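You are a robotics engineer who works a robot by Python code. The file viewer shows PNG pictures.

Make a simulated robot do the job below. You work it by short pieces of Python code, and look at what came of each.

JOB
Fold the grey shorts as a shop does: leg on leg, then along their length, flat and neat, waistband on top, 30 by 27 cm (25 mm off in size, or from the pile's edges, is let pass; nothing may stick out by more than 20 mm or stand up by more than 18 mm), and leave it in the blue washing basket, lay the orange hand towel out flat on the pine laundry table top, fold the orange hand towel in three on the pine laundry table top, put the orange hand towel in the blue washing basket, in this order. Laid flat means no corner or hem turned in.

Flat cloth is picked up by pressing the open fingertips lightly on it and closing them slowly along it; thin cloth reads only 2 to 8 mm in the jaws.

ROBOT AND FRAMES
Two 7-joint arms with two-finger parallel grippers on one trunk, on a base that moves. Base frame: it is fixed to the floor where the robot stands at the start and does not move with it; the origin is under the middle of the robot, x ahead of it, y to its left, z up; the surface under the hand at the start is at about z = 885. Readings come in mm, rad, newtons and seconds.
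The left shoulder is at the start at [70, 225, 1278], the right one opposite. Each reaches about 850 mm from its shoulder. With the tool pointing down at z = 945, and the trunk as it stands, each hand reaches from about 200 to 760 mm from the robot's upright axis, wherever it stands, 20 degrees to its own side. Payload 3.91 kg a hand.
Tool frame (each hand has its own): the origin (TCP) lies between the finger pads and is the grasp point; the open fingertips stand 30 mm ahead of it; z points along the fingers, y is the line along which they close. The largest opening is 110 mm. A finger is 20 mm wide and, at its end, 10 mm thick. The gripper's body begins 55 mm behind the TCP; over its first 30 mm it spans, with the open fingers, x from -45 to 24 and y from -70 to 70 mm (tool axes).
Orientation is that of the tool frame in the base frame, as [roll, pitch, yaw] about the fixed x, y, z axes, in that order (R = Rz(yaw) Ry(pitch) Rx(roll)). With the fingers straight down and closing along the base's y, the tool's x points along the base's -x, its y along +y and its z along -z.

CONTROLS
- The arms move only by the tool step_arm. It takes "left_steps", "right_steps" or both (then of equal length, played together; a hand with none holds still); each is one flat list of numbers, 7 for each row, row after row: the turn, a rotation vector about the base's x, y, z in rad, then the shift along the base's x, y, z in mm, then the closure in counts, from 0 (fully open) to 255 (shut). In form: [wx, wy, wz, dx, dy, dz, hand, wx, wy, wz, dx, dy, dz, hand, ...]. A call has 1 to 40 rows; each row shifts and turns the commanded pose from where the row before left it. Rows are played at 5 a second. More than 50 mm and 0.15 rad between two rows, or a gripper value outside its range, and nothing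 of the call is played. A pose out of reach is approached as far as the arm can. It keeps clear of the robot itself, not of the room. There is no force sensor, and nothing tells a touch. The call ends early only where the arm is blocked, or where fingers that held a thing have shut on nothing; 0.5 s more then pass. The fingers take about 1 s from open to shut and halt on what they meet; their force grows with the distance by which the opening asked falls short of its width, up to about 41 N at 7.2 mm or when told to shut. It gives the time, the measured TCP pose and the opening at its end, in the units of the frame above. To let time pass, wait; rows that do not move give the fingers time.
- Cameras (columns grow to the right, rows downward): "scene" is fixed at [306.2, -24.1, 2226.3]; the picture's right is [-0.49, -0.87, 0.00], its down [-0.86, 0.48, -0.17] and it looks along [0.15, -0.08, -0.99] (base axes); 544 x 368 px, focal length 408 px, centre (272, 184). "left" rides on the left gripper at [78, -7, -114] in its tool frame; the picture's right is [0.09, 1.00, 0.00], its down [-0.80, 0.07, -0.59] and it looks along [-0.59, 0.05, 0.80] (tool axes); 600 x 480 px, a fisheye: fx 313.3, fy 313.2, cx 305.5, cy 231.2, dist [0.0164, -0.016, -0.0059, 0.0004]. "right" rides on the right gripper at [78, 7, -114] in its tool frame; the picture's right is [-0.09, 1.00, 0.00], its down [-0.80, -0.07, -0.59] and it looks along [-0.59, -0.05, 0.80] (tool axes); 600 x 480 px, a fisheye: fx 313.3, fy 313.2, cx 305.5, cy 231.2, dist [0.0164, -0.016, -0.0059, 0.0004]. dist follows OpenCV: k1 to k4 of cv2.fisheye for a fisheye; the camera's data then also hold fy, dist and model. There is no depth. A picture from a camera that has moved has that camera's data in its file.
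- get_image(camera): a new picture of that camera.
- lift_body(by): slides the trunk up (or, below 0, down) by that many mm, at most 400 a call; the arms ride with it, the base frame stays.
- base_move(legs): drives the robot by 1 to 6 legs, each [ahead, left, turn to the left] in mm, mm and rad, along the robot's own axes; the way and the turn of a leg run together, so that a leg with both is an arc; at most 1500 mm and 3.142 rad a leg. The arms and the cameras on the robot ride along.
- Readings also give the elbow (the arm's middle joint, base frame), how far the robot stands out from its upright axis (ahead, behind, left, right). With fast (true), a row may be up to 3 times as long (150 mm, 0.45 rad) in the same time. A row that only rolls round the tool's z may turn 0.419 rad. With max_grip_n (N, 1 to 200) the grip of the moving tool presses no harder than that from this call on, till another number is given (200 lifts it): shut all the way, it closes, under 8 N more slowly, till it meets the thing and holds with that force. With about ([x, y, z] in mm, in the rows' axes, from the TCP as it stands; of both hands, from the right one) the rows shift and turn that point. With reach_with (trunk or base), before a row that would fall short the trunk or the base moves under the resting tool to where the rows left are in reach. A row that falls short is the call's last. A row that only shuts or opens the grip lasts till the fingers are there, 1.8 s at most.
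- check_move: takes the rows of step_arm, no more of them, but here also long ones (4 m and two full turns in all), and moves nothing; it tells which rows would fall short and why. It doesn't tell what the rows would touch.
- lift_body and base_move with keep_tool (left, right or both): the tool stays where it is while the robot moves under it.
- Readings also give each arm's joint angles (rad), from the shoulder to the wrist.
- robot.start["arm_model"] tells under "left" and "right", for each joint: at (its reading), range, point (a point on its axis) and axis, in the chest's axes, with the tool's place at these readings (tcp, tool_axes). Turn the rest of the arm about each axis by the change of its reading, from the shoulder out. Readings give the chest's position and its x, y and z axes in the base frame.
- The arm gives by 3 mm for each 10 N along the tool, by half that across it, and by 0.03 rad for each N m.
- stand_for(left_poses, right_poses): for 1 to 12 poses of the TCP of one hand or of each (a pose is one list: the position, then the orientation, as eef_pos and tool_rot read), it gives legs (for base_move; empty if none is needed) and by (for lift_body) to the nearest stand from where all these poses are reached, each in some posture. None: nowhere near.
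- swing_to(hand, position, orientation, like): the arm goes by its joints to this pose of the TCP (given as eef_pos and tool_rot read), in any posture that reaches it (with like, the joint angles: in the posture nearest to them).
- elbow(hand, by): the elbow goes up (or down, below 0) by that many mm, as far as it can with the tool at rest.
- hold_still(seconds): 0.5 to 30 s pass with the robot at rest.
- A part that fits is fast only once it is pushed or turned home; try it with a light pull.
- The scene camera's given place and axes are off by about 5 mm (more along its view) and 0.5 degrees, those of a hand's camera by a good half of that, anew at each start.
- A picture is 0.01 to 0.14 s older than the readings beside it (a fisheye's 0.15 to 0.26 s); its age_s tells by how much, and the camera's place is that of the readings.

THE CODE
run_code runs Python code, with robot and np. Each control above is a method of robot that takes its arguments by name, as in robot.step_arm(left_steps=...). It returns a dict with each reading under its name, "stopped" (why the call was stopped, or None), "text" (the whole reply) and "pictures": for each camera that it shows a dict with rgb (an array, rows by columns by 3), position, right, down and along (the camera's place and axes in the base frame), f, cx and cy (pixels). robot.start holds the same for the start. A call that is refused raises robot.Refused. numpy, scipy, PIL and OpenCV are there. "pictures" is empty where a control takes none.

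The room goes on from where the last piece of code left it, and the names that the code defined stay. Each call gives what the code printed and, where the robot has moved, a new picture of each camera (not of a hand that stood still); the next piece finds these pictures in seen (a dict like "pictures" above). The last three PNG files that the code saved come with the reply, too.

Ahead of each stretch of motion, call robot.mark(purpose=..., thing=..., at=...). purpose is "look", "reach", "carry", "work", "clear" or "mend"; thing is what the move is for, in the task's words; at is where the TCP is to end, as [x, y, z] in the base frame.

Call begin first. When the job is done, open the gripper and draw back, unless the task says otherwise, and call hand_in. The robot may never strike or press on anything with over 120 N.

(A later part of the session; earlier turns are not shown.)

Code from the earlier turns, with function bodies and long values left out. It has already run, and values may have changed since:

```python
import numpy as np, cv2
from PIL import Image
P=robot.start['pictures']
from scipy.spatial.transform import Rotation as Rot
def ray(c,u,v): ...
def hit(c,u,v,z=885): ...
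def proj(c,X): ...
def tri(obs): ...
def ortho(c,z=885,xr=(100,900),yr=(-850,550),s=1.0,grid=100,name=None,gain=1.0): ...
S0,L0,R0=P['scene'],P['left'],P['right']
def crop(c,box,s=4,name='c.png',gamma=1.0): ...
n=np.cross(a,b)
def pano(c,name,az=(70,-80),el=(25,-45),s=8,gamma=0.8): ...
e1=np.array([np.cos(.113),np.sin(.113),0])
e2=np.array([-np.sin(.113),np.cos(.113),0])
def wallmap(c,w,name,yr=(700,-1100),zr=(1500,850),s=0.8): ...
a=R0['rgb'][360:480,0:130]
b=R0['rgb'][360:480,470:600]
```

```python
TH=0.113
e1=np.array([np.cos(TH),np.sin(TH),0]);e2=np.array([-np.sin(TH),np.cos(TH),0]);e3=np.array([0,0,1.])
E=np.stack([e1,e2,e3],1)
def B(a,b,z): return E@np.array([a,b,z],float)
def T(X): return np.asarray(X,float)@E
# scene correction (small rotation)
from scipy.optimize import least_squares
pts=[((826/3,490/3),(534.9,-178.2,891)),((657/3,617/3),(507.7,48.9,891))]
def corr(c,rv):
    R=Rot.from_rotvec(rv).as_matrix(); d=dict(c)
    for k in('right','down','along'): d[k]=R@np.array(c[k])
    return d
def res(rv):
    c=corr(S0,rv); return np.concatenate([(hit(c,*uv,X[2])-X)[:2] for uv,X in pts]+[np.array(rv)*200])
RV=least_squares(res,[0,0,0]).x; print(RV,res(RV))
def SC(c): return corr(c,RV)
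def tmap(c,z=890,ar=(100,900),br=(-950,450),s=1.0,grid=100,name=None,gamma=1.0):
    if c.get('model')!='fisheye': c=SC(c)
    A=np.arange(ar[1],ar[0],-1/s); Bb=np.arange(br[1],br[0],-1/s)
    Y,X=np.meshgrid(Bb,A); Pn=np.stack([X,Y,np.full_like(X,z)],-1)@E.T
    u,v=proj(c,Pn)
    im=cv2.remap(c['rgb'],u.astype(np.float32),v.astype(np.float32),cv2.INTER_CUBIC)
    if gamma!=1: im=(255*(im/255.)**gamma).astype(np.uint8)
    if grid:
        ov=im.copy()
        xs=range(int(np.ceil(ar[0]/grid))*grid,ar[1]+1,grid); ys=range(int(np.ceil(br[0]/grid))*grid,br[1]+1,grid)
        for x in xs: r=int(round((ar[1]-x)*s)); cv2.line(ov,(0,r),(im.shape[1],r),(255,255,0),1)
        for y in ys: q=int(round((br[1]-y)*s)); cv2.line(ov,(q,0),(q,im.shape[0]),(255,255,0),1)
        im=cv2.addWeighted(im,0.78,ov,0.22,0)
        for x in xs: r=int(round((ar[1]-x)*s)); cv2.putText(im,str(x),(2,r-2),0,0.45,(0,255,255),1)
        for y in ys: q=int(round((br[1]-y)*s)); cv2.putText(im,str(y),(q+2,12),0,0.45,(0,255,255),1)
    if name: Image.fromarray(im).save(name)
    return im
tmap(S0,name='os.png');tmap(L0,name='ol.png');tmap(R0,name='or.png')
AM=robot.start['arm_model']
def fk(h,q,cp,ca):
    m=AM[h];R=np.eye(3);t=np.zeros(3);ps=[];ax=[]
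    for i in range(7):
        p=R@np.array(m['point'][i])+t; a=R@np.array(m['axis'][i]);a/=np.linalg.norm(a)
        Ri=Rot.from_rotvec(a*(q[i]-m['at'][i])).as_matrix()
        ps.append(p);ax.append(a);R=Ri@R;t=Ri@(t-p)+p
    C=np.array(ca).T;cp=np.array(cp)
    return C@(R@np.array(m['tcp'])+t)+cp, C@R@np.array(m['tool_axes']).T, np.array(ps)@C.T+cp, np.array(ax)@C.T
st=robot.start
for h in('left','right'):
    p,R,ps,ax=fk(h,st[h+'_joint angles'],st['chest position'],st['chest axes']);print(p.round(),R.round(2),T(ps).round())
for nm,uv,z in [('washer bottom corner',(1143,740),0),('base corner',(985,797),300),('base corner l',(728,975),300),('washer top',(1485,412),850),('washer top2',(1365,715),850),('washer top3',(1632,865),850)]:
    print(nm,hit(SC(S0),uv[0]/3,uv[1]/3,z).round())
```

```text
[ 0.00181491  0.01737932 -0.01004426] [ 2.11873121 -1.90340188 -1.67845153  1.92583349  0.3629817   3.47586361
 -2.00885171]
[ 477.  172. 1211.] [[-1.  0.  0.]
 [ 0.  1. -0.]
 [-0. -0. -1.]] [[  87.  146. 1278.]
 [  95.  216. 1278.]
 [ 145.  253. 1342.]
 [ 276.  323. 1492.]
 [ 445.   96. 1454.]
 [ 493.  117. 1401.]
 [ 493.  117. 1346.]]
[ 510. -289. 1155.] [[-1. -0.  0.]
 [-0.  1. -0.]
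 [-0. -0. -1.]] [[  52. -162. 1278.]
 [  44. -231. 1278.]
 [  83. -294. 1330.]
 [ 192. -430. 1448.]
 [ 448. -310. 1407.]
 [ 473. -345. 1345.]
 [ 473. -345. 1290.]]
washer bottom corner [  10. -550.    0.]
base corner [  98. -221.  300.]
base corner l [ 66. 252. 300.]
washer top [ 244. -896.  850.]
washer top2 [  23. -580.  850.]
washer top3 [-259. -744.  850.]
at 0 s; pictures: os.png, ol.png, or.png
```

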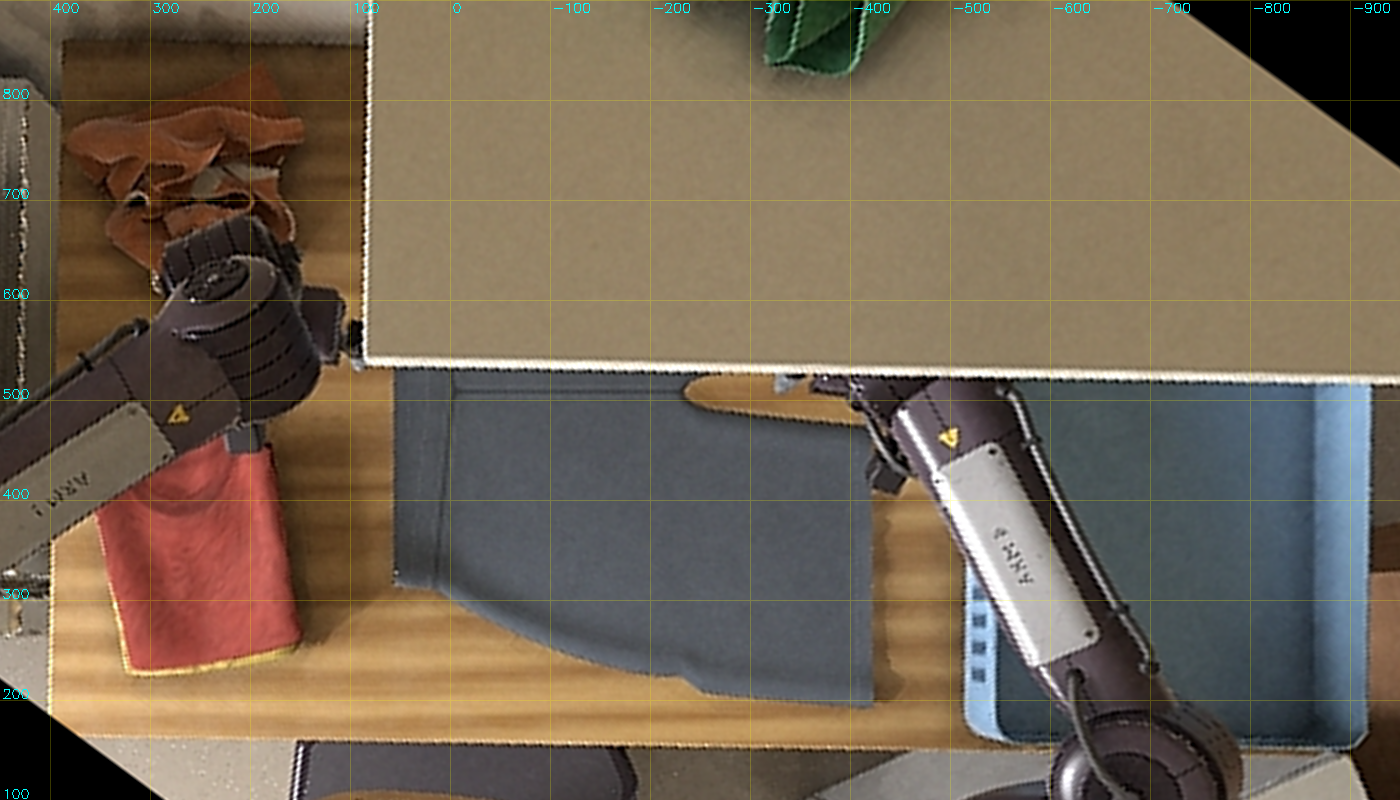

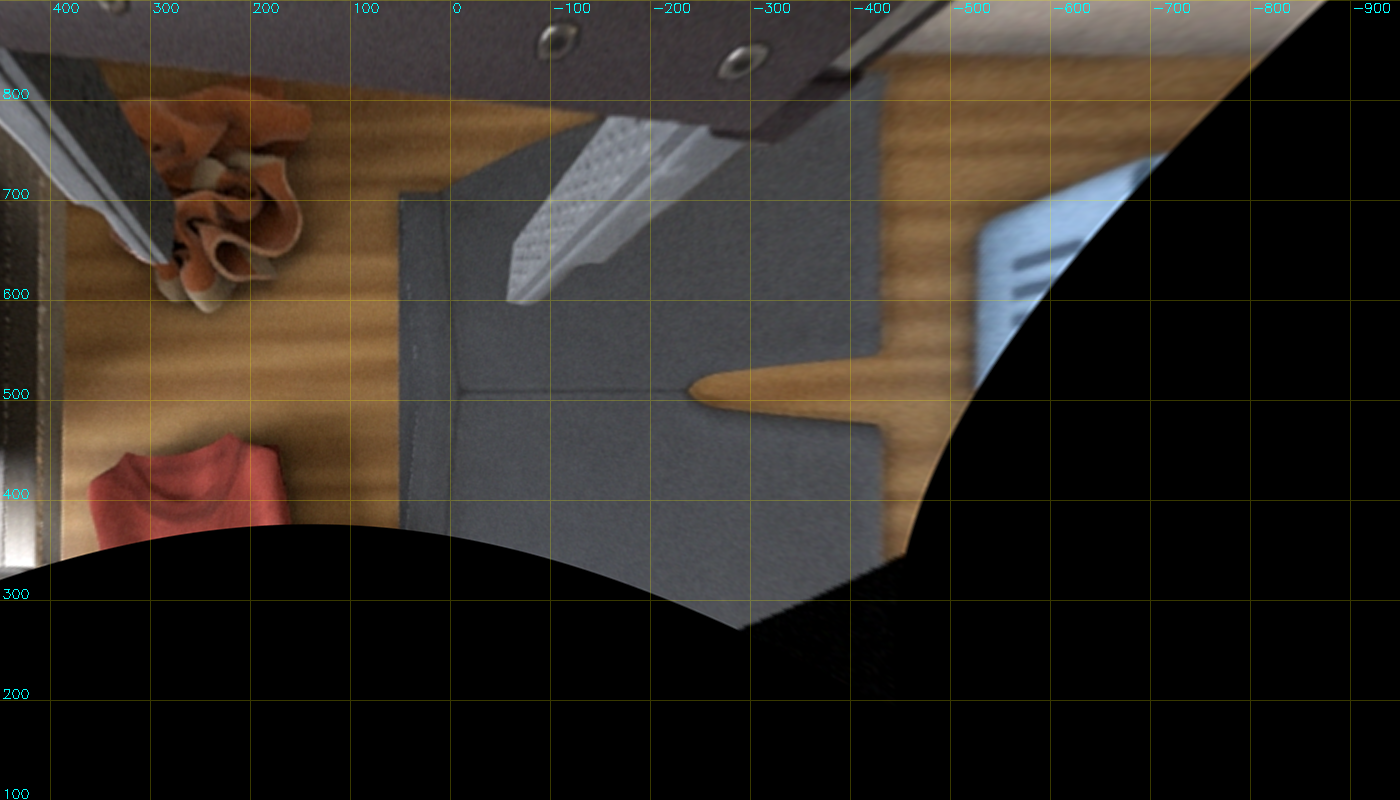

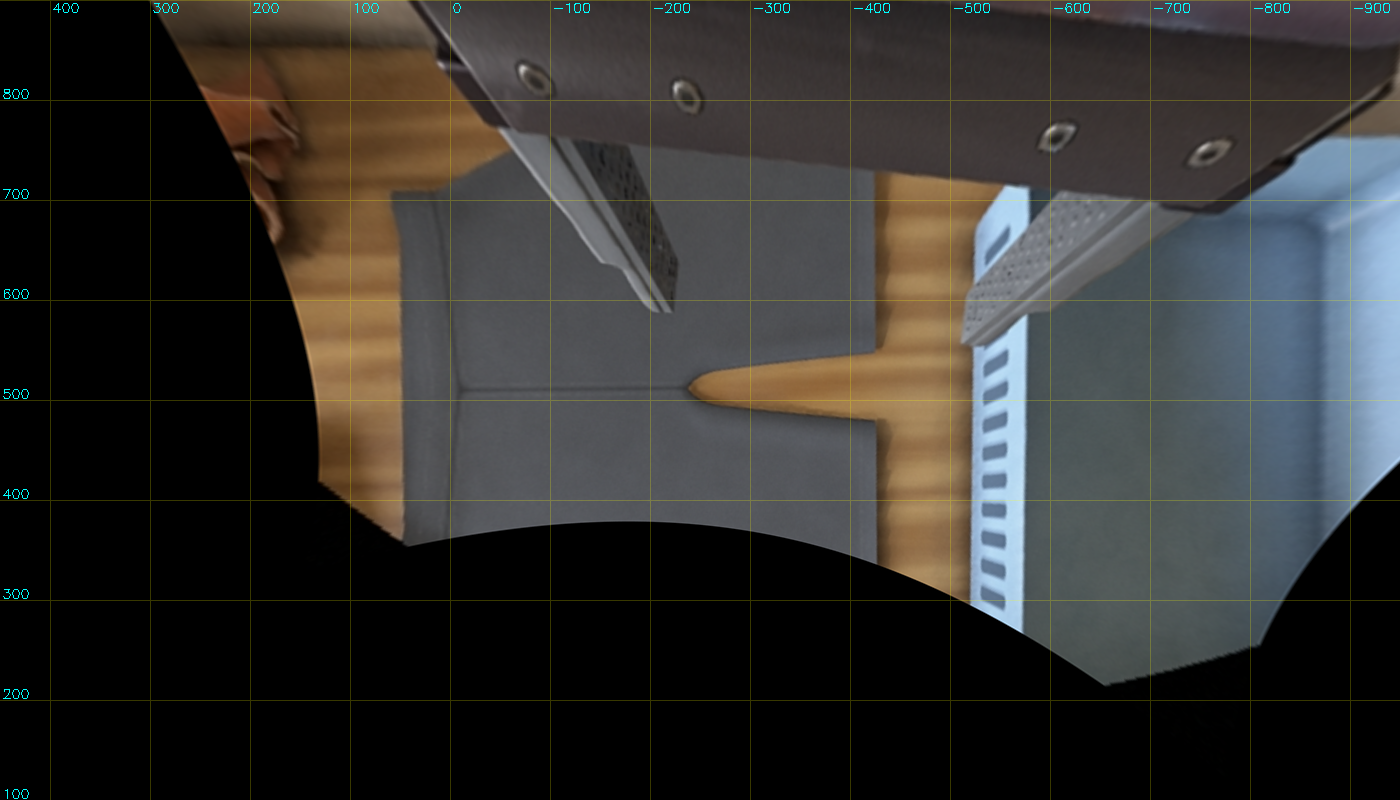

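```python
def res(rv):
    c=corr(S0,rv)
    f1=T(hit(c,517/3,1100/3,885)); f2=T(hit(c,1195/3,632/3,885))
    return np.concatenate([(hit(c,*uv,X[2])-X)[:2] for uv,X in pts]+[np.array(rv)*100,[(f1[0]-f2[0])]])
RV=least_squares(res,[0,0,0]).x; print(RV,res(RV))
RD=np.diag([-1.,1,-1])
def O(tilt=0,yaw=0,roll=0):
    # tilt: fingers lean forward (deg); roll: fingers lean to the left (deg); yaw about vertical
    return Rot.from_euler('z',TH+np.radians(yaw))*Rot.from_euler('y',-np.radians(tilt))*Rot.from_euler('x',np.radians(roll))*Rot.from_matrix(RD)
def G(op): return float(np.clip(255*(1-op/110),0,255))
class St: pass
cur={h:dict(p=np.array(st[h+'_eef_pos'],float),R=Rot.from_euler('xyz',st[h+'_tool_rot']),g=0.) for h in('left','right')}
last=st
def seg(c,w,n):
    out=[];rv=(w['R']*c['R'].inv()).as_rotvec()
    for i in range(1,n+1):
        f=i/n; out.append(dict(p=c['p']+(w['p']-c['p'])*f,R=Rot.from_rotvec(rv*f)*c['R'],g=c['g']+(w['g']-c['g'])*f))
    return out
def W(c,w):
    p,R,op=w
    return dict(p=c['p'] if p is None else B(*p),R=c['R'] if R is None else R,g=c['g'] if op is None else G(op))
def plan(L=None,Rr=None,v=35,wv=0.12,ns=None,start=None):
    start=start or cur
    ws={h:w for h,w in(('left',L),('right',Rr)) if w}
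    c={h:dict(start[h]) for h in ws}; out={h:[] for h in ws}
    for k in range(len(next(iter(ws.values())))):
        t={h:W(c[h],ws[h][k]) for h in ws}
        vv=v[k] if isinstance(v,(list,tuple)) else v
        n=max(1,*[int(np.ceil(max(np.linalg.norm(t[h]['p']-c[h]['p'])/vv,(t[h]['R']*c[h]['R'].inv()).magnitude()/wv)-1e-6)) for h in ws])
        if ns and ns[k]: n=max(n,ns[k])
        for h in ws: out[h]+=seg(c[h],t[h],n); c[h]=t[h]
    return out
def rows(c,ps):
    r=[]
    for w in ps:
        r+=list((w['R']*c['R'].inv()).as_rotvec())+list(w['p']-c['p'])+[w['g']]; c=w
    return [float(x) for x in r]
def check(pl):
    r=robot.check_move(**{h+'_steps':rows(cur[h],ps) for h,ps in pl.items()}); print(r['text']); return r
def show(r):
    for h in('left','right'):
        p=np.array(r[h+'_eef_pos']);R=Rot.from_euler('xyz',r[h+'_tool_rot'])
        print(h,'T',T(p).round(1),'err',T(p-cur[h]['p']).round(1),'rot err',round((R*cur[h]['R'].inv()).magnitude(),3),'open',r[h+'_opening'],'elbow',T(r[h+'_elbow']).round(),'q',r[h+'_joint angles'])
    print('t',r['t'],'stopped',r['stopped'],'chest',r['chest position'])
def sync(r,hs=('left','right')):
    for h in hs: cur[h]['p']=np.array(r[h+'_eef_pos'],float);cur[h]['R']=Rot.from_euler('xyz',r[h+'_tool_rot'])
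def go(pl,quiet=False,**kw):
    global last
    n=len(next(iter(pl.values())))
    for i in range(0,n,40):
        r=robot.step_arm(**{h+'_steps':rows(cur[h],ps[i:i+40]) for h,ps in pl.items()},**kw); last=r
        for h,ps in pl.items(): cur[h]=dict(ps[i:i+40][-1])
        if r['stopped']:
            print(r['text']); show(r); raise RuntimeError('stopped: '+str(r['stopped']))
    if not quiet: show(r)
    return r
def simik(h,ps,q=None,dz=0,every=3,cp=None,ca=None):
    q=np.array(last[h+'_joint angles'] if q is None else q,float); cp=np.array(last['chest position'] if cp is None else cp)+[0,0,dz]; ca=last['chest axes'] if ca is None else ca
    rg=np.array(AM[h]['range'])
    for k,w in enumerate(ps):
        for it in range(30):
            p,R,P_,A=fk(h,q,cp,ca)
            e=np.r_[(w['p']-p)/300,(w['R']*Rot.from_matrix(R).inv()).as_rotvec()]
            if np.linalg.norm(e)<1e-3: break
            J=np.vstack([np.cross(A,p-P_).T/300,A.T])
            m=np.minimum(q-rg[:,0],rg[:,1]-q); Wt=np.diag(np.clip(m/0.4,0.05,1))
            q=np.clip(q+Wt@J.T@np.linalg.solve(J@Wt@J.T+1e-3*np.eye(6),e*0.7),rg[:,0],rg[:,1])
        if k%every==0 or k==len(ps)-1: print(h,k,'tcp',T(w['p']).round(),'elb',T(P_[3]).round(),'j5',T(P_[4]).round(),'j6',T(P_[5]).round(),'err',round(np.linalg.norm(e)*300),q.round(2))
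    return q
pl=plan([((520,60,1010),O(25),50),((675,22,950),O(25),50),((675,22,915),O(25),50)],[((560,-380,1000),O(30),50),((790,-395,950),O(30),50),((790,-395,915),O(30),50)])
r=check(pl);print(r.keys())
simik('left',pl['left']);simik('right',pl['right'])
```

```text
[-0.00526432  0.01883376  0.03263459] [ 6.9499484  -0.96431778 -6.92550641  1.36245886 -0.52643233  1.88337576
  3.26345918  2.24159855]
right hand would fall short: row 9, 10, 11, 12, 13, 14 (row 9: joint 1, 2 at its end (1 is at the shoulder); short by 15.0 mm and 0.0 rad; no clear posture reaches the last pose from here; it does with the base 100.0 mm ahead and 0.0 to the left; with reach_with the robot looks for a place from which the rows are in reach)
dict_keys(['stopped', 'text', 'right hand would fall short', 'pictures'])
left 0 tcp [ 502.  107. 1176.] elb [ 291.  331. 1474.] j5 [ 443.   94. 1424.] j6 [ 488.  107. 1365.] err 0 [ 2.44  0.53 -2.21  1.79 -1.25  0.61  2.73]
left 3 tcp [ 513.   79. 1076.] elb [ 332.  330. 1423.] j5 [ 429.   79. 1327.] j6 [ 458.   80. 1258.] err 0 [ 2.19  0.54 -2.15  1.94 -1.12  0.12  2.98]
left 6 tcp [ 542.   55. 1001.] elb [ 371.  318. 1338.] j5 [ 450.   58. 1248.] j6 [ 462.   55. 1174.] err 0 [ 1.83  0.52 -1.99  1.83 -1.16 -0.29  2.96]
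left 9 tcp [609.  38. 976.] elb [ 385.  274. 1333.] j5 [ 508.   42. 1220.] j6 [ 528.   38. 1148.] err 0 [ 1.8   0.36 -2.1   1.52 -1.   -0.18  2.84]
left 12 tcp [675.  22. 950.] elb [ 394.  221. 1306.] j5 [ 565.   23. 1191.] j6 [ 594.   22. 1122.] err 0 [ 1.71  0.19 -2.17  1.13 -0.91 -0.04  2.71]
left 13 tcp [675.  22. 915.] elb [ 395.  213. 1285.] j5 [ 567.   24. 1157.] j6 [ 595.   22. 1087.] err 0 [ 1.63  0.16 -2.19  1.07 -0.85 -0.06  2.69]
right 0 tcp [ 493. -351. 1127.] elb [ 194. -443. 1429.] j5 [ 449. -324. 1381.] j6 [ 476. -351. 1317.] err 0 [-0.79  2.39  0.78  1.64 -1.25  0.47  2.32]
right 3 tcp [ 533. -369. 1051.] elb [ 189. -471. 1387.] j5 [ 437. -360. 1297.] j6 [ 468. -367. 1229.] err 0 [-0.93  2.27  0.73  1.71 -0.92  0.13  2.3 ]
right 6 tcp [ 593. -382.  993.] elb [ 223. -458. 1363.] j5 [ 459. -381. 1222.] j6 [ 498. -382. 1157.] err 0 [-1.1   2.35  0.64  1.56 -0.57  0.02  2.24]
right 9 tcp [ 691. -389.  971.] elb [ 267. -413. 1366.] j5 [ 529. -422. 1253.] j6 [ 584. -439. 1205.] err 113 [-1.15  2.57  0.53  1.09 -0.37  0.27  2.38]
right 12 tcp [ 790. -395.  950.] elb [ 266. -414. 1365.] j5 [ 532. -508. 1318.] j6 [ 595. -540. 1293.] err 311 [-1.15  2.57  0.44  0.71 -0.2   0.45  2.52]
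right 13 tcp [ 790. -395.  915.] elb [ 266. -414. 1365.] j5 [ 531. -507. 1313.] j6 [ 596. -537. 1289.] err 341 [-1.15  2.57  0.43  0.73 -0.16  0.4   2.54]
at 0 s; pictures: scene
```

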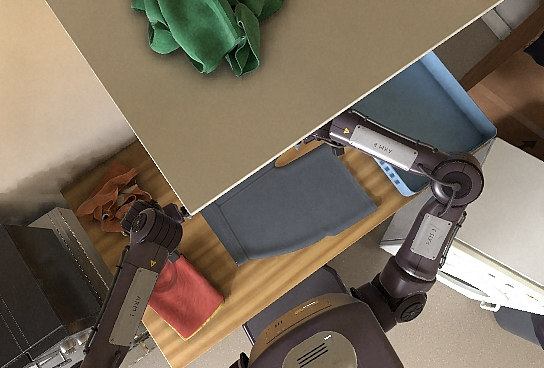

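```python
def corr(c,rv):
    R=Rot.from_rotvec(rv).as_matrix(); d=dict(c)
    for k in('right','down','along'): d[k]=R@np.array(c[k])
    d['position']=np.array(c['position'])+[-7,-1,0]
    return d
def res(rv):
    c=corr(S0,[rv[0],rv[1],0]); return np.concatenate([(hit(c,*uv,X[2])-X)[:2] for uv,X in pts])
RV=np.r_[least_squares(res,[0,0]).x,0];print(RV,res(RV))
def ik(h,p,R,q0,cp=None,ca=None,w=0.02):
    cp=last['chest position'] if cp is None else cp; ca=last['chest axes'] if ca is None else ca
    rg=np.array(AM[h]['range']); q0=np.clip(q0,rg[:,0]+.06,rg[:,1]-.06)
    def f(q):
        p_,R_,_,_=fk(h,q,cp,ca); return np.r_[(p_-p)/100,3*(R*Rot.from_matrix(R_).inv()).as_rotvec(),w*(q-q0)]
    s=least_squares(f,q0,bounds=(rg[:,0]+.05,rg[:,1]-.05)); return s.x,np.linalg.norm(s.fun[:6])*100
def chest(a,b,hd,dz):
    R=Rot.from_euler('z',TH+np.radians(hd)).as_matrix()
    return B(a,b,0)+R@np.array([5.3,0,1277.4+dz]),R.T
qR0=np.array(st['right_joint angles'])
for q0 in ([1.8,0.5,2.0,1.8,1.1,-0.3,-2.9],[1.8,0.5,2.0,1.8,-1.1,0.3,2.3],[1.6,0.7,-2.3,1.8,-1.2,0.3,2.3],[1.,0.8,-1.5,1.8,-.5,0.3,1.5],[1.,0.8,1.5,1.8,-.5,0.3,1.5]):
    q,e=ik('right',B(430,-330,1060),O(25),np.array(q0)); p,R,P_,A=fk('right',q,st['chest position'],st['chest axes'])
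    print(q.round(2),round(e,1),T(P_[3]).round(),T(P_[4]).round())
    if e<3:
        for f in np.linspace(0,1,7):
            p,R,P_,A=fk('right',qR0+(q-qR0)*f,st['chest position'],st['chest axes']); print('    tcp',T(p).round(),'elb',T(P_[3]).round(),'j5',T(P_[4]).round(),'j6',T(P_[5]).round())
```

```text
[0.00092212 0.01276619 0.        ] [ 3.06021023 -1.79208584 -3.13742496  1.90417551]
[ 2.4  -0.35  2.52  1.98  0.82  0.16 -2.95] 79.2 [ 257. -163. 1478.] [ 374. -358. 1305.]
[ 2.49 -0.35  2.52  2.23  0.8  -0.03  2.95] 21.3 [ 239. -161. 1496.] [ 310. -355. 1299.]
[ 2.05  1.28 -2.01  2.19 -1.2  -0.18  2.33] 0.0 [ 108. -522. 1318.] [ 327. -340. 1303.]
    tcp [ 474. -345. 1155.] elb [ 192. -430. 1448.] j5 [ 448. -310. 1407.] j6 [ 473. -345. 1345.]
    tcp [ 414. -495. 1192.] elb [  86. -467. 1460.] j5 [ 368. -429. 1438.] j6 [ 388. -469. 1378.]
    tcp [ 348. -561. 1159.] elb [   6. -495. 1417.] j5 [ 291. -506. 1409.] j6 [ 309. -539. 1344.]
    tcp [ 336. -540. 1092.] elb [ -22. -516. 1347.] j5 [ 263. -523. 1345.] j6 [ 285. -539. 1275.]
    tcp [ 372. -462. 1047.] elb [   4. -529. 1291.] j5 [ 286. -483. 1297.] j6 [ 311. -481. 1226.]
    tcp [ 412. -375. 1043.] elb [  60. -532. 1279.] j5 [ 318. -410. 1288.] j6 [ 343. -398. 1218.]
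    tcp [ 430. -330. 1060.] elb [ 108. -522. 1318.] j5 [ 327. -340. 1303.] j6 [ 350. -330. 1232.]
[ 1.43  1.3  -1.31  2.17 -1.37 -0.26  2.29] 0.0 [ 111. -524. 1268.] [ 331. -345. 1303.]
    tcp [ 474. -345. 1155.] elb [ 192. -430. 1448.] j5 [ 448. -310. 1407.] j6 [ 473. -345. 1345.]
    tcp [ 426. -472. 1183.] elb [ 105. -467. 1455.] j5 [ 384. -409. 1431.] j6 [ 404. -448. 1370.]
    tcp [ 369. -538. 1163.] elb [  35. -496. 1421.] j5 [ 320. -477. 1413.] j6 [ 337. -510. 1348.]
    tcp [ 345. -539. 1111.] elb [ 1.000e+00 -5.160e+02  1.363e+03] j5 [ 286. -502. 1366.] j6 [ 304. -521. 1296.]
    tcp [ 362. -488. 1065.] elb [   9. -529. 1304.] j5 [ 290. -481. 1320.] j6 [ 311. -484. 1248.]
    tcp [ 399. -409. 1049.] elb [  52. -532. 1268.] j5 [ 314. -422. 1299.] j6 [ 335. -413. 1228.]
    tcp [ 430. -330. 1060.] elb [ 111. -524. 1268.] j5 [ 331. -345. 1303.] j6 [ 350. -330. 1232.]
[ 2.49 -0.35  2.52  2.23  0.8  -0.03  2.95] 21.3 [ 239. -161. 1496.] [ 310. -355. 1299.]
at 0 s; pictures: none, as the robot has not moved
```

```python
def simpath(h,poses,q,stand):
    for (p,R,dz) in poses:
        cp,ca=chest(*stand,dz); q,e=ik(h,B(*p),R,q,cp,ca)
        _,_,P_,_=fk(h,q,cp,ca)
        print(h,np.round(p),'err',round(e,1),'elb',T(P_[3]).round(),'j5',T(P_[4]).round(),'j6',T(P_[5]).round(),q.round(2))
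    return q
np.set_printoptions(suppress=True,linewidth=200)
for stand in [(0,-190,3)]:
    print(stand)
    simpath('right',[((464,-450,1060),O(25),0),((620,-400,980),O(35),0),((790,-395,950),O(35),0),((790,-395,915),O(35),0),((720,-395,1030),O(35),0),((600,-395,1080),O(35),0),((500,-395,1100),O(35),0),((500,-395,1100),O(35),120),((380,-395,1080),O(35),120),((280,-395,1020),O(30),120),((200,-395,930),O(25),120)],np.array([2.05,1.28,-2.01,2.19,-1.2,-0.18,2.33]),stand)
    simpath('left',[((450,-20,1060),O(25),0),((600,22,980),O(25),0),((675,22,915),O(25),0),((630,22,990),O(25),0),((500,22,1030),O(30),0),((500,22,1030),O(30),120),((400,22,1000),O(35),120),((315,22,930),O(35),120)],np.array(st['left_joint angles']),stand)
```

```text
(0, -190, 3)
right [ 464 -450 1060] err 0.0 elb [ 193. -686. 1320.] j5 [ 366. -460. 1304.] j6 [ 384. -450. 1232.] [ 2.06  1.27 -2.01  2.24 -1.27 -0.24  2.55]
right [ 620 -400  980] err 0.0 elb [ 304. -611. 1307.] j5 [ 489. -420. 1205.] j6 [ 511. -400. 1136.] [ 1.75  0.84 -2.07  1.71 -0.8  -0.4   2.41]
right [ 790 -395  950] err 0.1 elb [ 376. -467. 1258.] j5 [ 636. -391. 1165.] j6 [ 681. -395. 1106.] [ 1.54  0.3  -2.12  0.67 -0.65  0.07  2.22]
right [ 790 -395  915] err 0.0 elb [ 376. -452. 1233.] j5 [ 635. -390. 1130.] j6 [ 681. -395. 1071.] [ 1.45  0.25 -2.14  0.56 -0.59  0.09  2.21]
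right [ 720 -395 1030] err 0.0 elb [ 343. -551. 1329.] j5 [ 574. -402. 1250.] j6 [ 611. -395. 1186.] [ 1.8   0.59 -2.09  1.28 -0.81 -0.13  2.34]
right [ 600 -395 1080] err 0.0 elb [ 282. -620. 1357.] j5 [ 464. -407. 1305.] j6 [ 491. -395. 1236.] [ 2.01  0.88 -2.06  1.85 -1.03 -0.28  2.54]
right [ 500 -395 1100] err 0.0 elb [ 236. -656. 1358.] j5 [ 369. -404. 1327.] j6 [ 391. -395. 1256.] [ 2.14  1.06 -2.03  2.24 -1.21 -0.33  2.75]
right [ 500 -395 1100] err 0.0 elb [ 260. -649. 1438.] j5 [ 385. -417. 1327.] j6 [ 391. -395. 1256.] [ 1.87  1.02 -2.2   2.16 -0.87 -0.61  2.59]
right [ 380 -395 1080] err 4.0 elb [ 166. -690. 1325.] j5 [ 289. -433. 1296.] j6 [ 275. -393. 1234.] [ 0.66  1.29 -1.09  2.46 -1.07 -0.98  2.44]
right [ 280 -395 1020] err 26.3 elb [ 303. -614. 1388.] j5 [ 240. -385. 1229.] j6 [ 195. -374. 1169.] [ 1.6   0.84 -2.52  2.46 -0.8  -1.17  2.95]
right [ 200 -395  930] err 32.6 elb [ 309. -582. 1303.] j5 [ 183. -373. 1155.] j6 [ 125. -361. 1110.] [ 1.22  0.7  -2.52  2.34 -0.68 -1.36  2.95]
left [ 450  -20 1060] err 0.1 elb [ 251.  231. 1405.] j5 [ 349.  -18. 1304.] j6 [ 370.  -20. 1232.] [ 2.17  0.7  -2.15  2.21 -1.09 -0.16  2.95]
left [600  22 980] err 0.0 elb [ 304.  194. 1355.] j5 [ 493.   25. 1222.] j6 [ 520.   22. 1152.] [ 1.91  0.54 -2.28  1.59 -0.8  -0.08  2.56]
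left [675  22 915] err 0.0 elb [ 342.  136. 1297.] j5 [ 560.   19. 1154.] j6 [ 595.   22. 1087.] [ 1.68  0.32 -2.31  1.12 -0.67  0.06  2.46]
left [630  22 990] err 0.0 elb [ 313.  177. 1355.] j5 [ 518.   22. 1230.] j6 [ 550.   22. 1162.] [ 1.9   0.48 -2.28  1.46 -0.79 -0.    2.53]
left [ 500   22 1030] err 0.0 elb [ 245.  248. 1387.] j5 [ 386.   31. 1267.] j6 [ 405.   22. 1195.] [ 2.13  0.77 -2.3   2.09 -0.9  -0.29  2.72]
left [ 500   22 1030] err 0.0 elb [ 285.  229. 1449.] j5 [ 398.   40. 1267.] j6 [ 405.   22. 1195.] [ 1.84  0.68 -2.41  1.94 -0.63 -0.48  2.61]
left [ 400   22 1000] err 0.0 elb [ 255.  266. 1413.] j5 [ 300.   60. 1220.] j6 [ 291.   22. 1156.] [ 1.72  0.84 -2.52  2.2  -0.39 -0.88  2.43]
left [315  22 930] err 0.1 elb [ 209.  288. 1321.] j5 [ 187.   86. 1120.] j6 [ 206.   22. 1086.] [ 1.22  0.97 -2.52  2.17  0.44 -1.02  1.63]
at 0 s; pictures: none, as the robot has not moved
```

```python
for stand,dz in [((0,-60,4),150),((0,0,8),100)]:
    print(stand)
    simpath('right',[((464,-350,1060),O(25),0),((620,-400,980),O(35),0),((790,-395,950),O(35),0),((790,-395,915),O(35),0),((720,-395,1030),O(35),0),((600,-395,1080),O(35),0),((520,-395,1080),O(35),0),((520,-395,1080),O(35),dz),((380,-395,1070),O(35),dz),((280,-395,1020),O(30),dz),((200,-395,930),O(25),dz)],np.array([2.05,1.28,-2.01,2.19,-1.2,-0.18,2.33]),stand)
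    simpath('left',[((450,60,1060),O(25),0),((600,22,980),O(25),0),((675,22,915),O(25),0),((630,22,990),O(25),0),((500,22,1030),O(30),0),((500,22,1030),O(30),dz),((400,22,1000),O(35),dz),((315,22,930),O(35),dz)],np.array(st['left_joint angles']),stand)
```

```text
(0, -60, 4)
right [ 464 -350 1060] err 0.0 elb [ 167. -567. 1302.] j5 [ 365. -362. 1304.] j6 [ 384. -350. 1232.] [ 2.07  1.41 -2.01  2.23 -1.29 -0.24  2.43]
right [ 620 -400  980] err 0.0 elb [ 237. -538. 1298.] j5 [ 477. -417. 1200.] j6 [ 511. -400. 1136.] [ 1.79  1.16 -2.13  1.67 -0.69 -0.26  2.08]
right [ 790 -395  950] err 0.1 elb [ 363. -392. 1255.] j5 [ 633. -381. 1162.] j6 [ 681. -395. 1106.] [ 1.52  0.51 -2.15  0.63 -0.56  0.21  2.06]
right [ 790 -395  915] err 0.0 elb [ 366. -375. 1229.] j5 [ 632. -379. 1125.] j6 [ 681. -395. 1071.] [ 1.43  0.45 -2.15  0.5  -0.5   0.24  2.07]
right [ 720 -395 1030] err 0.0 elb [ 305. -479. 1321.] j5 [ 569. -396. 1247.] j6 [ 611. -395. 1186.] [ 1.83  0.85 -2.13  1.25 -0.74 -0.02  2.1 ]
right [ 600 -395 1080] err 0.0 elb [ 209. -550. 1321.] j5 [ 456. -408. 1301.] j6 [ 491. -395. 1236.] [ 2.05  1.25 -2.08  1.81 -0.98 -0.21  2.15]
right [ 520 -395 1080] err 0.0 elb [ 144. -574. 1290.] j5 [ 380. -414. 1302.] j6 [ 411. -395. 1236.] [ 2.1   1.5  -2.04  2.1  -1.11 -0.31  2.17]
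right [ 520 -395 1080] err 0.0 elb [ 172. -567. 1429.] j5 [ 383. -425. 1298.] j6 [ 411. -395. 1236.] [ 1.78  1.4  -2.27  1.97 -0.54 -0.46  1.99]
right [ 380 -395 1070] err 0.0 elb [  25. -573. 1413.] j5 [ 237. -437. 1277.] j6 [ 271. -395. 1226.] [ 1.6   1.9  -2.28  2.34 -0.36 -0.59  1.61]
right [ 280 -395 1020] err 0.0 elb [ -22. -560. 1429.] j5 [ 143. -433. 1234.] j6 [ 185. -395. 1185.] [ 1.43  2.04 -2.51  2.38 -0.02 -0.56  1.26]
right [ 200 -395  930] err 0.1 elb [ 113. -577. 1401.] j5 [  85. -434. 1156.] j6 [ 120. -395. 1102.] [ 0.88  1.53 -2.52  2.15  0.59 -0.56  1.34]
left [ 450   60 1060] err 6.9 elb [ 293.  346. 1322.] j5 [ 363.   70. 1306.] j6 [ 374.   65. 1232.] [ 1.75  0.62 -1.67  2.1  -1.42 -0.29  2.95]
left [600  22 980] err 0.0 elb [ 341.  259. 1287.] j5 [ 505.   33. 1225.] j6 [ 520.   22. 1152.] [ 1.62  0.29 -1.82  1.39 -1.12 -0.29  2.58]
left [675  22 915] err 0.0 elb [ 352.  192. 1246.] j5 [ 570.   30. 1158.] j6 [ 595.   22. 1087.] [ 1.48  0.07 -1.93  0.86 -0.93 -0.14  2.35]
left [630  22 990] err 0.0 elb [ 346.  241. 1294.] j5 [ 530.   31. 1234.] j6 [ 550.   22. 1162.] [ 1.64  0.23 -1.85  1.25 -1.09 -0.21  2.52]
left [ 500   22 1030] err 0.0 elb [ 322.  298. 1323.] j5 [ 396.   28. 1269.] j6 [ 405.   22. 1195.] [ 1.75  0.44 -1.8   1.91 -1.27 -0.41  2.95]
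left [ 500   22 1030] err 0.0 elb [ 333.  279. 1401.] j5 [ 410.   38. 1268.] j6 [ 405.   22. 1195.] [ 1.5   0.36 -2.04  1.72 -0.91 -0.63  2.77]
left [ 400   22 1000] err 0.0 elb [ 325.  283. 1364.] j5 [ 318.   34. 1225.] j6 [ 291.   22. 1156.] [ 1.38  0.37 -2.12  1.96 -0.93 -0.99  2.95]
left [315  22 930] err 0.0 elb [ 318.  257. 1312.] j5 [ 247.   35. 1147.] j6 [ 206.   22. 1086.] [ 1.21  0.28 -2.31  1.93 -0.73 -1.21  2.95]
(0, 0, 8)
right [ 464 -350 1060] err 0.0 elb [ 121. -512. 1258.] j5 [ 361. -364. 1302.] j6 [ 384. -350. 1232.] [ 2.06  1.73 -1.93  2.19 -1.36 -0.23  2.15]
right [ 620 -400  980] err 0.0 elb [ 211. -492. 1283.] j5 [ 472. -414. 1199.] j6 [ 511. -400. 1136.] [ 1.78  1.39 -2.08  1.63 -0.69 -0.19  1.89]
right [ 790 -395  950] err 0.1 elb [ 364. -356. 1252.] j5 [ 634. -377. 1161.] j6 [ 681. -395. 1106.] [ 1.5   0.69 -2.1   0.61 -0.55  0.26  1.94]
right [ 790 -395  915] err 0.0 elb [ 368. -339. 1226.] j5 [ 633. -375. 1125.] j6 [ 681. -395. 1071.] [ 1.4   0.63 -2.1   0.49 -0.48  0.3   1.96]
right [ 720 -395 1030] err 0.0 elb [ 292. -442. 1306.] j5 [ 568. -395. 1247.] j6 [ 611. -395. 1186.] [ 1.8   1.07 -2.05  1.22 -0.76  0.    1.92]
right [ 600 -395 1080] err 0.0 elb [ 183. -501. 1288.] j5 [ 453. -408. 1299.] j6 [ 491. -395. 1236.] [ 1.97  1.49 -1.93  1.76 -1.04 -0.19  1.93]
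right [ 520 -395 1080] err 0.0 elb [ 110. -512. 1257.] j5 [ 375. -413. 1299.] j6 [ 411. -395. 1236.] [ 1.99  1.76 -1.86  2.04 -1.15 -0.25  1.93]
right [ 520 -395 1080] err 0.0 elb [ 112. -512. 1359.] j5 [ 375. -419. 1297.] j6 [ 411. -395. 1236.] [ 1.84  1.74 -2.09  1.99 -0.76 -0.33  1.81]
right [ 380 -395 1070] err 0.0 elb [ -42. -476. 1351.] j5 [ 230. -422. 1283.] j6 [ 271. -395. 1226.] [ 1.67  2.27 -2.03  2.35 -0.69 -0.36  1.54]
right [ 280 -395 1020] err 0.0 elb [-105. -432. 1384.] j5 [ 143. -417. 1243.] j6 [ 185. -395. 1185.] [ 1.49  2.52 -2.2   2.4  -0.48 -0.32  1.25]
right [ 200 -395  930] err 0.1 elb [  12. -495. 1429.] j5 [  83. -415. 1164.] j6 [ 120. -395. 1102.] [ 1.06  2.08 -2.52  2.23  0.26 -0.29  1.22]
left [ 450   60 1060] err 18.3 elb [ 310.  355. 1319.] j5 [ 372.   77. 1305.] j6 [ 383.   71. 1231.] [ 1.71  0.35 -1.64  1.91 -1.42 -0.29  2.95]
left [600  22 980] err 0.0 elb [ 338.  257. 1283.] j5 [ 503.   32. 1225.] j6 [ 520.   22. 1152.] [ 1.6   0.   -1.82  1.17 -1.13 -0.25  2.59]
left [675  22 915] err 0.1 elb [ 327.  164. 1232.] j5 [ 563.   22. 1155.] j6 [ 595.   22. 1087.] [ 1.43 -0.31 -2.02  0.46 -0.94  0.01  2.33]
left [630  22 990] err 0.0 elb [ 338.  235. 1293.] j5 [ 526.   28. 1233.] j6 [ 550.   22. 1162.] [ 1.64 -0.07 -1.89  1.01 -1.09 -0.13  2.54]
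left [ 500   22 1030] err 0.0 elb [ 329.  304. 1299.] j5 [ 399.   28. 1269.] j6 [ 405.   22. 1195.] [ 1.65  0.16 -1.68  1.7  -1.37 -0.45  2.95]
left [ 500   22 1030] err 0.0 elb [ 331.  296. 1350.] j5 [ 408.   34. 1269.] j6 [ 405.   22. 1195.] [ 1.49  0.14 -1.85  1.61 -1.14 -0.59  2.85]
left [ 400   22 1000] err 2.4 elb [ 288.  319. 1235.] j5 [ 327.   36. 1219.] j6 [ 292.   24. 1154.] [ 1.07  0.23 -1.62  1.85 -1.42 -1.12  2.95]
left [315  22 930] err 0.0 elb [ 258.  317. 1191.] j5 [ 255.   36. 1141.] j6 [ 206.   22. 1086.] [ 0.9   0.24 -1.81  1.88 -1.25 -1.35  2.95]
at 0 s; pictures: none, as the robot has not moved
```

```python
p=np.array([445.,-310,1060]); R=Rot.from_euler('z',-TH-np.radians(2))*O(28)
q,e=ik('right',p,R,np.array([2.05,1.28,-2.01,2.19,-1.2,-0.18,2.33]));print(q.round(2),e)
for f in np.linspace(0,1,9):
    p_,R_,P_,A=fk('right',qR0+(q-qR0)*f,st['chest position'],st['chest axes']); print('    tcp',T(p_).round(),'j5',T(P_[4]).round(),'j6',T(P_[5]).round())
robot.mark(purpose='reach',thing='grey shorts',at=list(B(790,-395,915)))
r=robot.swing_to(hand='right',position=[float(x) for x in p],orientation=[float(x) for x in R.as_euler('xyz')],like=[float(x) for x in q]); last=r
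print(r['text'])
```

```text
[ 2.07  1.42 -2.01  2.27 -1.24 -0.29  2.41] 0.004807592352093202
    tcp [ 474. -345. 1155.] j5 [ 448. -310. 1407.] j6 [ 473. -345. 1345.]
    tcp [ 433. -464. 1191.] j5 [ 391. -395. 1437.] j6 [ 412. -436. 1378.]
    tcp [ 373. -542. 1191.] j5 [ 326. -464. 1436.] j6 [ 343. -504. 1375.]
    tcp [ 328. -572. 1156.] j5 [ 274. -506. 1404.] j6 [ 291. -538. 1339.]
    tcp [ 317. -558. 1105.] j5 [ 251. -517. 1358.] j6 [ 270. -537. 1288.]
    tcp [ 335. -512. 1064.] j5 [ 256. -498. 1317.] j6 [ 279. -504. 1246.]
    tcp [ 366. -451. 1045.] j5 [ 276. -457. 1294.] j6 [ 300. -452. 1224.]
    tcp [ 392. -394. 1047.] j5 [ 293. -405. 1291.] j6 [ 316. -393. 1221.]
    tcp [ 407. -358. 1060.] j5 [ 297. -356. 1299.] j6 [ 319. -345. 1228.]
t: 6.3
left_eef_pos: [482.3, 170.8, 1209.1]
left_tool_rot: [3.14, -0.002, 3.142]
left_opening: 110.0
left_joint angles: [2.522, 0.489, -2.253, 1.728, -1.312, 0.771, 2.62]
left_elbow: [238.0, 352.0, 1492.0]
right_eef_pos: [445.1, -310.2, 1060.0]
right_tool_rot: [3.138, 0.483, 3.103]
right_opening: 110.0
right_joint angles: [1.941, 1.433, -1.873, 2.283, -1.269, -0.291, 2.416]
right_elbow: [128.0, -520.0, 1294.0]
trunk travel left (down, up): [-773.0, 167.0]
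robot x, y, heading: [-0.0, 0.1, 0.002]
stands out: [530.0, 260.0, 430.0, 590.0]
chest position: [4.4, -1.0, 1278.0]
chest axes: [[1.0, 0.0, -0.0035], [0.0, 1.0, 0.0008], [0.0035, -0.0008, 1.0]]
at 6 s; pictures: scene, right
```

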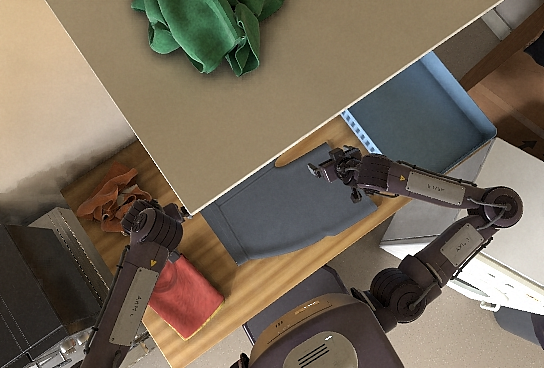

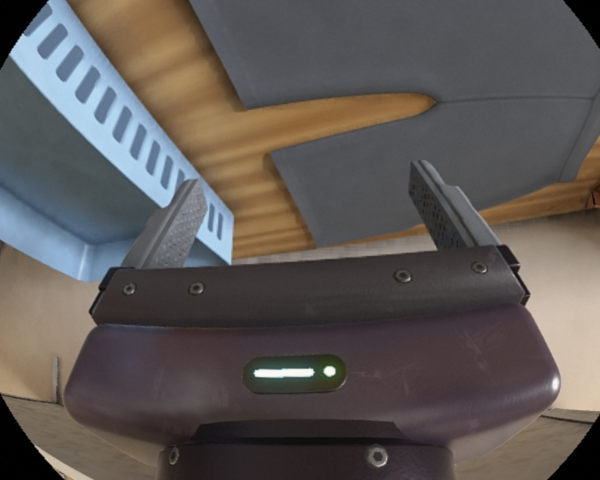

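```python
R1=seen['right'];S1=seen['scene']
print(T(R1['position']))
wallmap(R1,855,'wr.png',zr=(1700,800),s=0.8)
tmap(R1,z=890,name='or.png');tmap(S1,name='os.png')
print('crotch',T(tri([(L0,178/2,246/2),(R0,793/2,217/2),(R1,438,102)])[0]))
print('near inner',T(tri([(L0,38/2,250/2),(R0,483/2,221/2),(R1,246,110)])[0]))
print('far inner',T(tri([(L0,59/2,316/2),(R0,514/2,320/2),(R1,271,152)])[0]))
print('basket far right rim',T(tri([(R0,60,298),(R1,80,279)])[0]))
print('basket far left bottom',T(tri([(R0,218,247),(R1,234,215)])[0]))
```

```text
[ 287.21570389 -332.70826476 1124.2       ]
crotch [ 511.01944545 -237.00106945  890.46493618]
near inner [ 477.21575349 -425.05883617  891.13369101]
far inner [ 547.92475455 -423.45457598  890.17060802]
basket far right rim [ 688.49096636 -889.24262418  960.93075557]
basket far left bottom [ 686.55355367 -532.84460758  879.57842935]
at 6 s; pictures: wr.png, or.png, os.png
```

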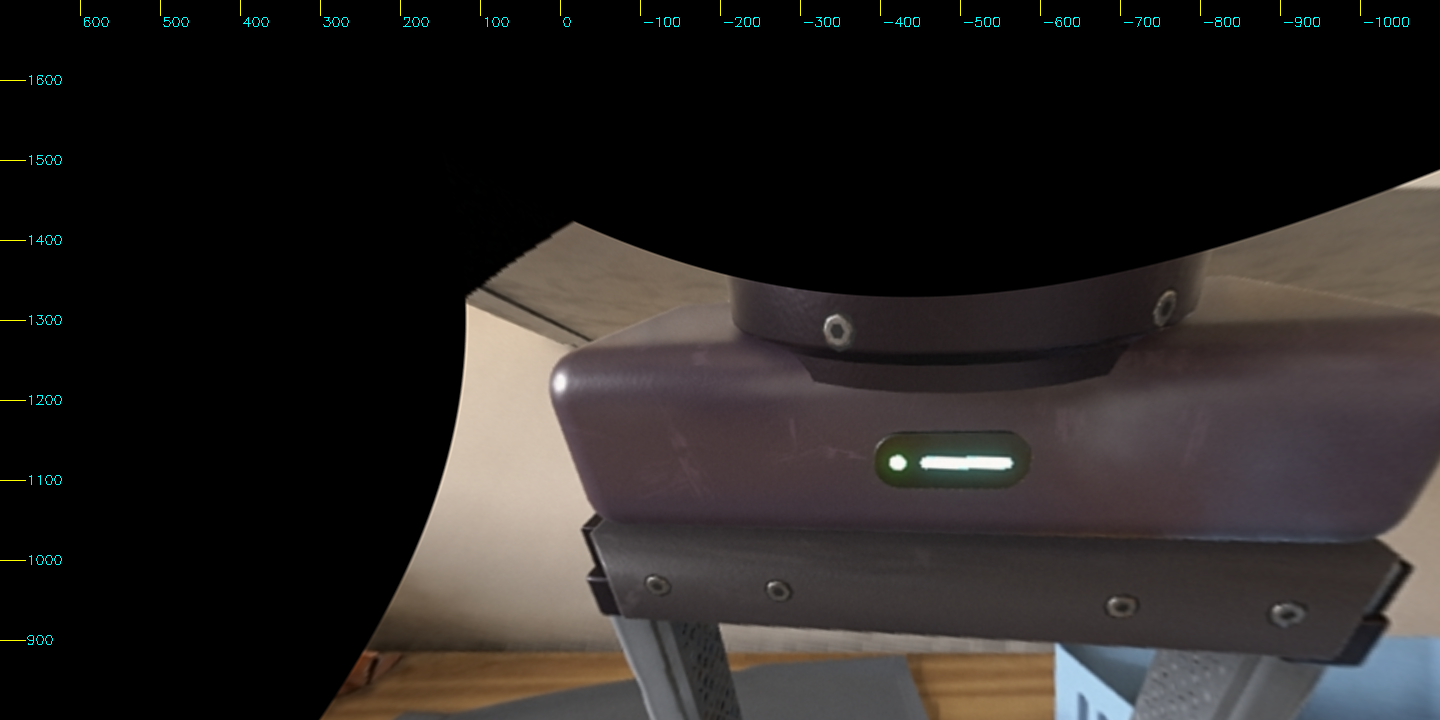

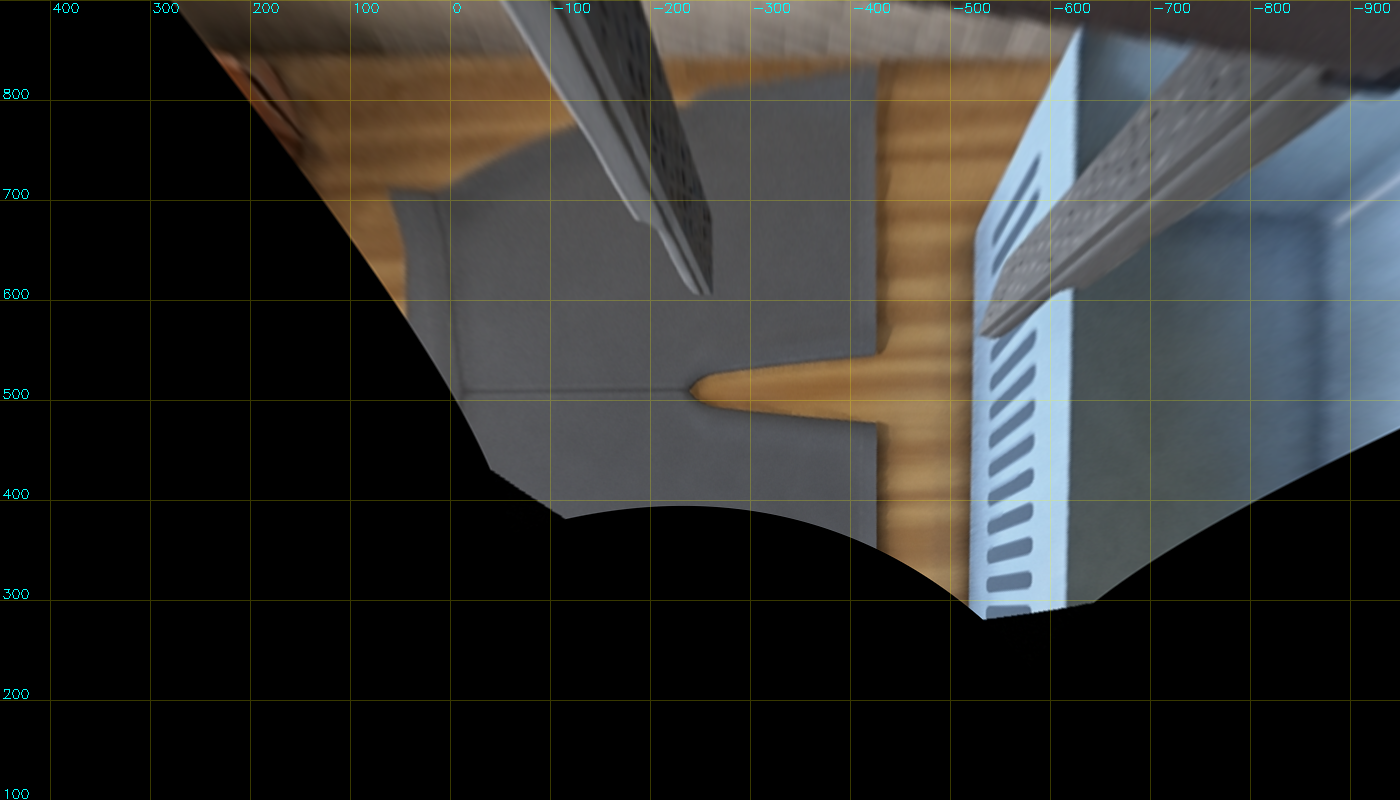

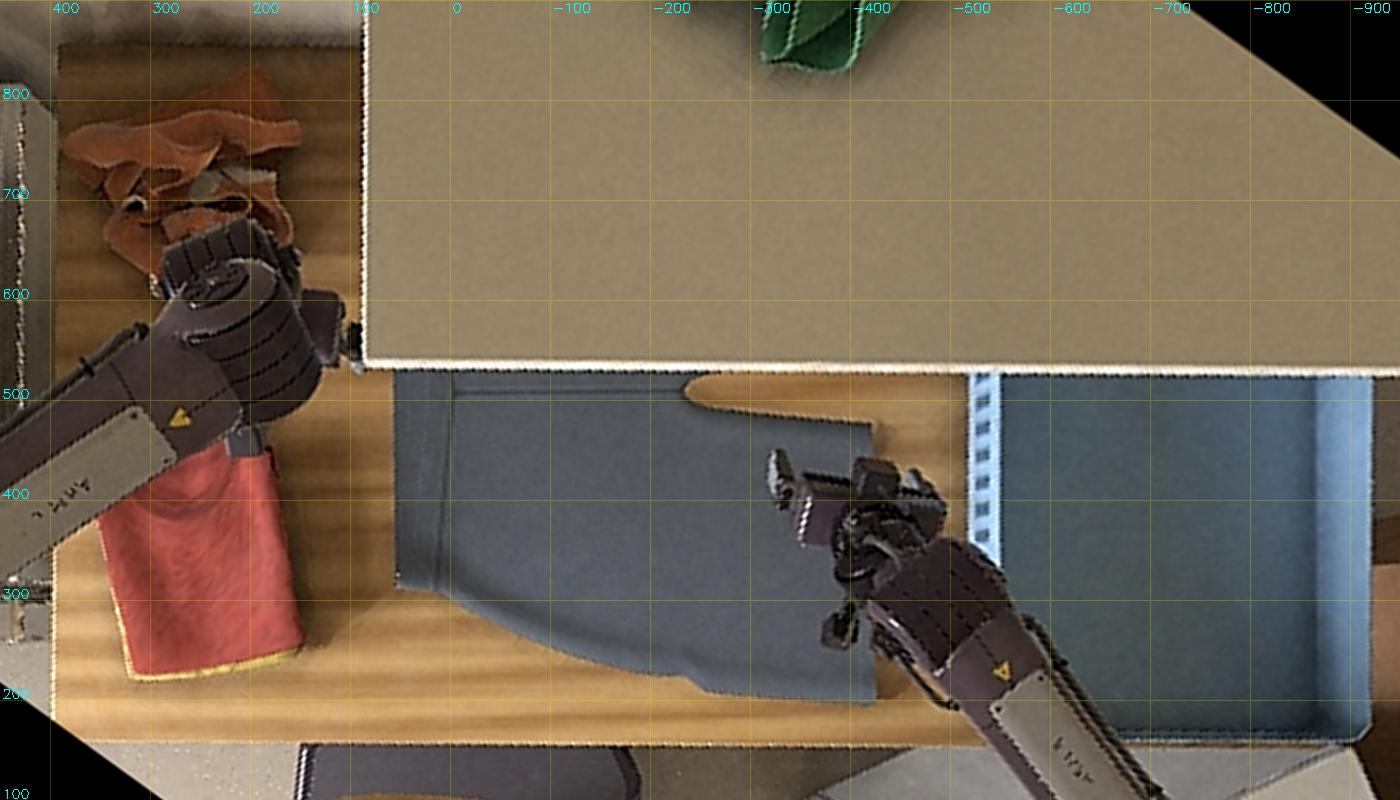

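```python
r=robot.base_move(legs=[[0,-80,0.146]]); last=r; print(r['text']); sync(r); show(r)
pl=plan([((500,60,1030),O(25),80),((620,25,960),O(25),52),((672,20,945),O(25),52)],[((600,-385,1000),O(35),80),((720,-392,965),O(35),52),((785,-392,945),O(35),52)])
check(pl)
simik('left',pl['left']);simik('right',pl['right'])
```

```text
t: 8.1
left_eef_pos: [458.9, 153.5, 1209.2]
left_tool_rot: [3.138, -0.002, -2.998]
left_opening: 110.0
left_joint angles: [2.52, 0.489, -2.255, 1.726, -1.312, 0.771, 2.62]
left_elbow: [191.0, 300.0, 1492.0]
right_eef_pos: [490.9, -327.8, 1059.2]
right_tool_rot: [3.138, 0.487, -3.037]
right_opening: 110.0
right_joint angles: [1.939, 1.435, -1.873, 2.285, -1.267, -0.297, 2.416]
right_elbow: [206.0, -579.0, 1294.0]
trunk travel left (down, up): [-773.0, 167.0]
robot x, y, heading: [4.7, -84.6, 0.141]
stands out: [540.0, 260.0, 430.0, 590.0]
chest position: [10.5, -85.0, 1278.0]
chest axes: [[0.9897, 0.1431, -0.0036], [-0.1431, 0.9897, 0.0022], [0.0039, -0.0017, 1.0]]
left T [ 473.3  100.8 1209.2] err [0. 0. 0.] rot err 0.0 open 110.0 elbow [ 224.  277. 1492.] q [2.52, 0.489, -2.255, 1.726, -1.312, 0.771, 2.62]
right T [ 450.8 -381.1 1059.2] err [0. 0. 0.] rot err 0.0 open 110.0 elbow [ 139. -599. 1294.] q [1.939, 1.435, -1.873, 2.285, -1.267, -0.297, 2.416]
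t 8.1 stopped None chest [10.5, -85.0, 1278.0]
every row is in reach
left 0 tcp [ 478.   94. 1179.] elb [ 235.  284. 1476.] j5 [ 421.   74. 1427.] j6 [ 464.   93. 1369.] err 0 [ 2.45  0.53 -2.21  1.79 -1.25  0.62  2.7 ]
left 3 tcp [ 491.   74. 1090.] elb [ 262.  298. 1435.] j5 [ 404.   70. 1340.] j6 [ 437.   73. 1272.] err 0 [ 2.26  0.58 -2.2   1.96 -1.07  0.16  2.87]
left 6 tcp [ 524.   53. 1016.] elb [ 300.  274. 1399.] j5 [ 421.   56. 1260.] j6 [ 443.   53. 1188.] err 0 [ 2.07  0.48 -2.26  1.9  -0.91 -0.14  2.89]
left 9 tcp [596.  32. 974.] elb [ 335.  223. 1365.] j5 [ 488.   34. 1216.] j6 [ 515.   32. 1146.] err 0 [ 1.92  0.29 -2.3   1.54 -0.8  -0.06  2.8 ]
left 12 tcp [672.  20. 945.] elb [ 355.  169. 1320.] j5 [ 554.   17. 1182.] j6 [ 591.   20. 1117.] err 0 [ 1.76  0.11 -2.35  1.1  -0.73  0.1   2.68]
right 0 tcp [ 476. -382. 1049.] elb [ 157. -596. 1296.] j5 [ 363. -398. 1286.] j6 [ 383. -382. 1215.] err 0 [ 1.89  1.37 -1.89  2.19 -1.18 -0.32  2.36]
right 3 tcp [ 550. -384. 1020.] elb [ 202. -578. 1297.] j5 [ 423. -404. 1248.] j6 [ 448. -384. 1180.] err 0 [ 1.79  1.21 -1.94  1.93 -0.96 -0.36  2.24]
right 6 tcp [ 624. -386.  993.] elb [ 250. -550. 1292.] j5 [ 484. -406. 1214.] j6 [ 515. -386. 1149.] err 0 [ 1.7   1.03 -1.96  1.64 -0.79 -0.31  2.14]
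right 9 tcp [ 696. -391.  972.] elb [ 299. -506. 1281.] j5 [ 549. -402. 1192.] j6 [ 587. -391. 1128.] err 0 [ 1.62  0.81 -1.96  1.28 -0.71 -0.17  2.07]
right 12 tcp [ 785. -392.  945.] elb [ 356. -399. 1240.] j5 [ 630. -382. 1159.] j6 [ 676. -392. 1101.] err 0 [ 1.47  0.4  -1.99  0.53 -0.64  0.14  1.96]
at 8 s; pictures: scene, right, left
```

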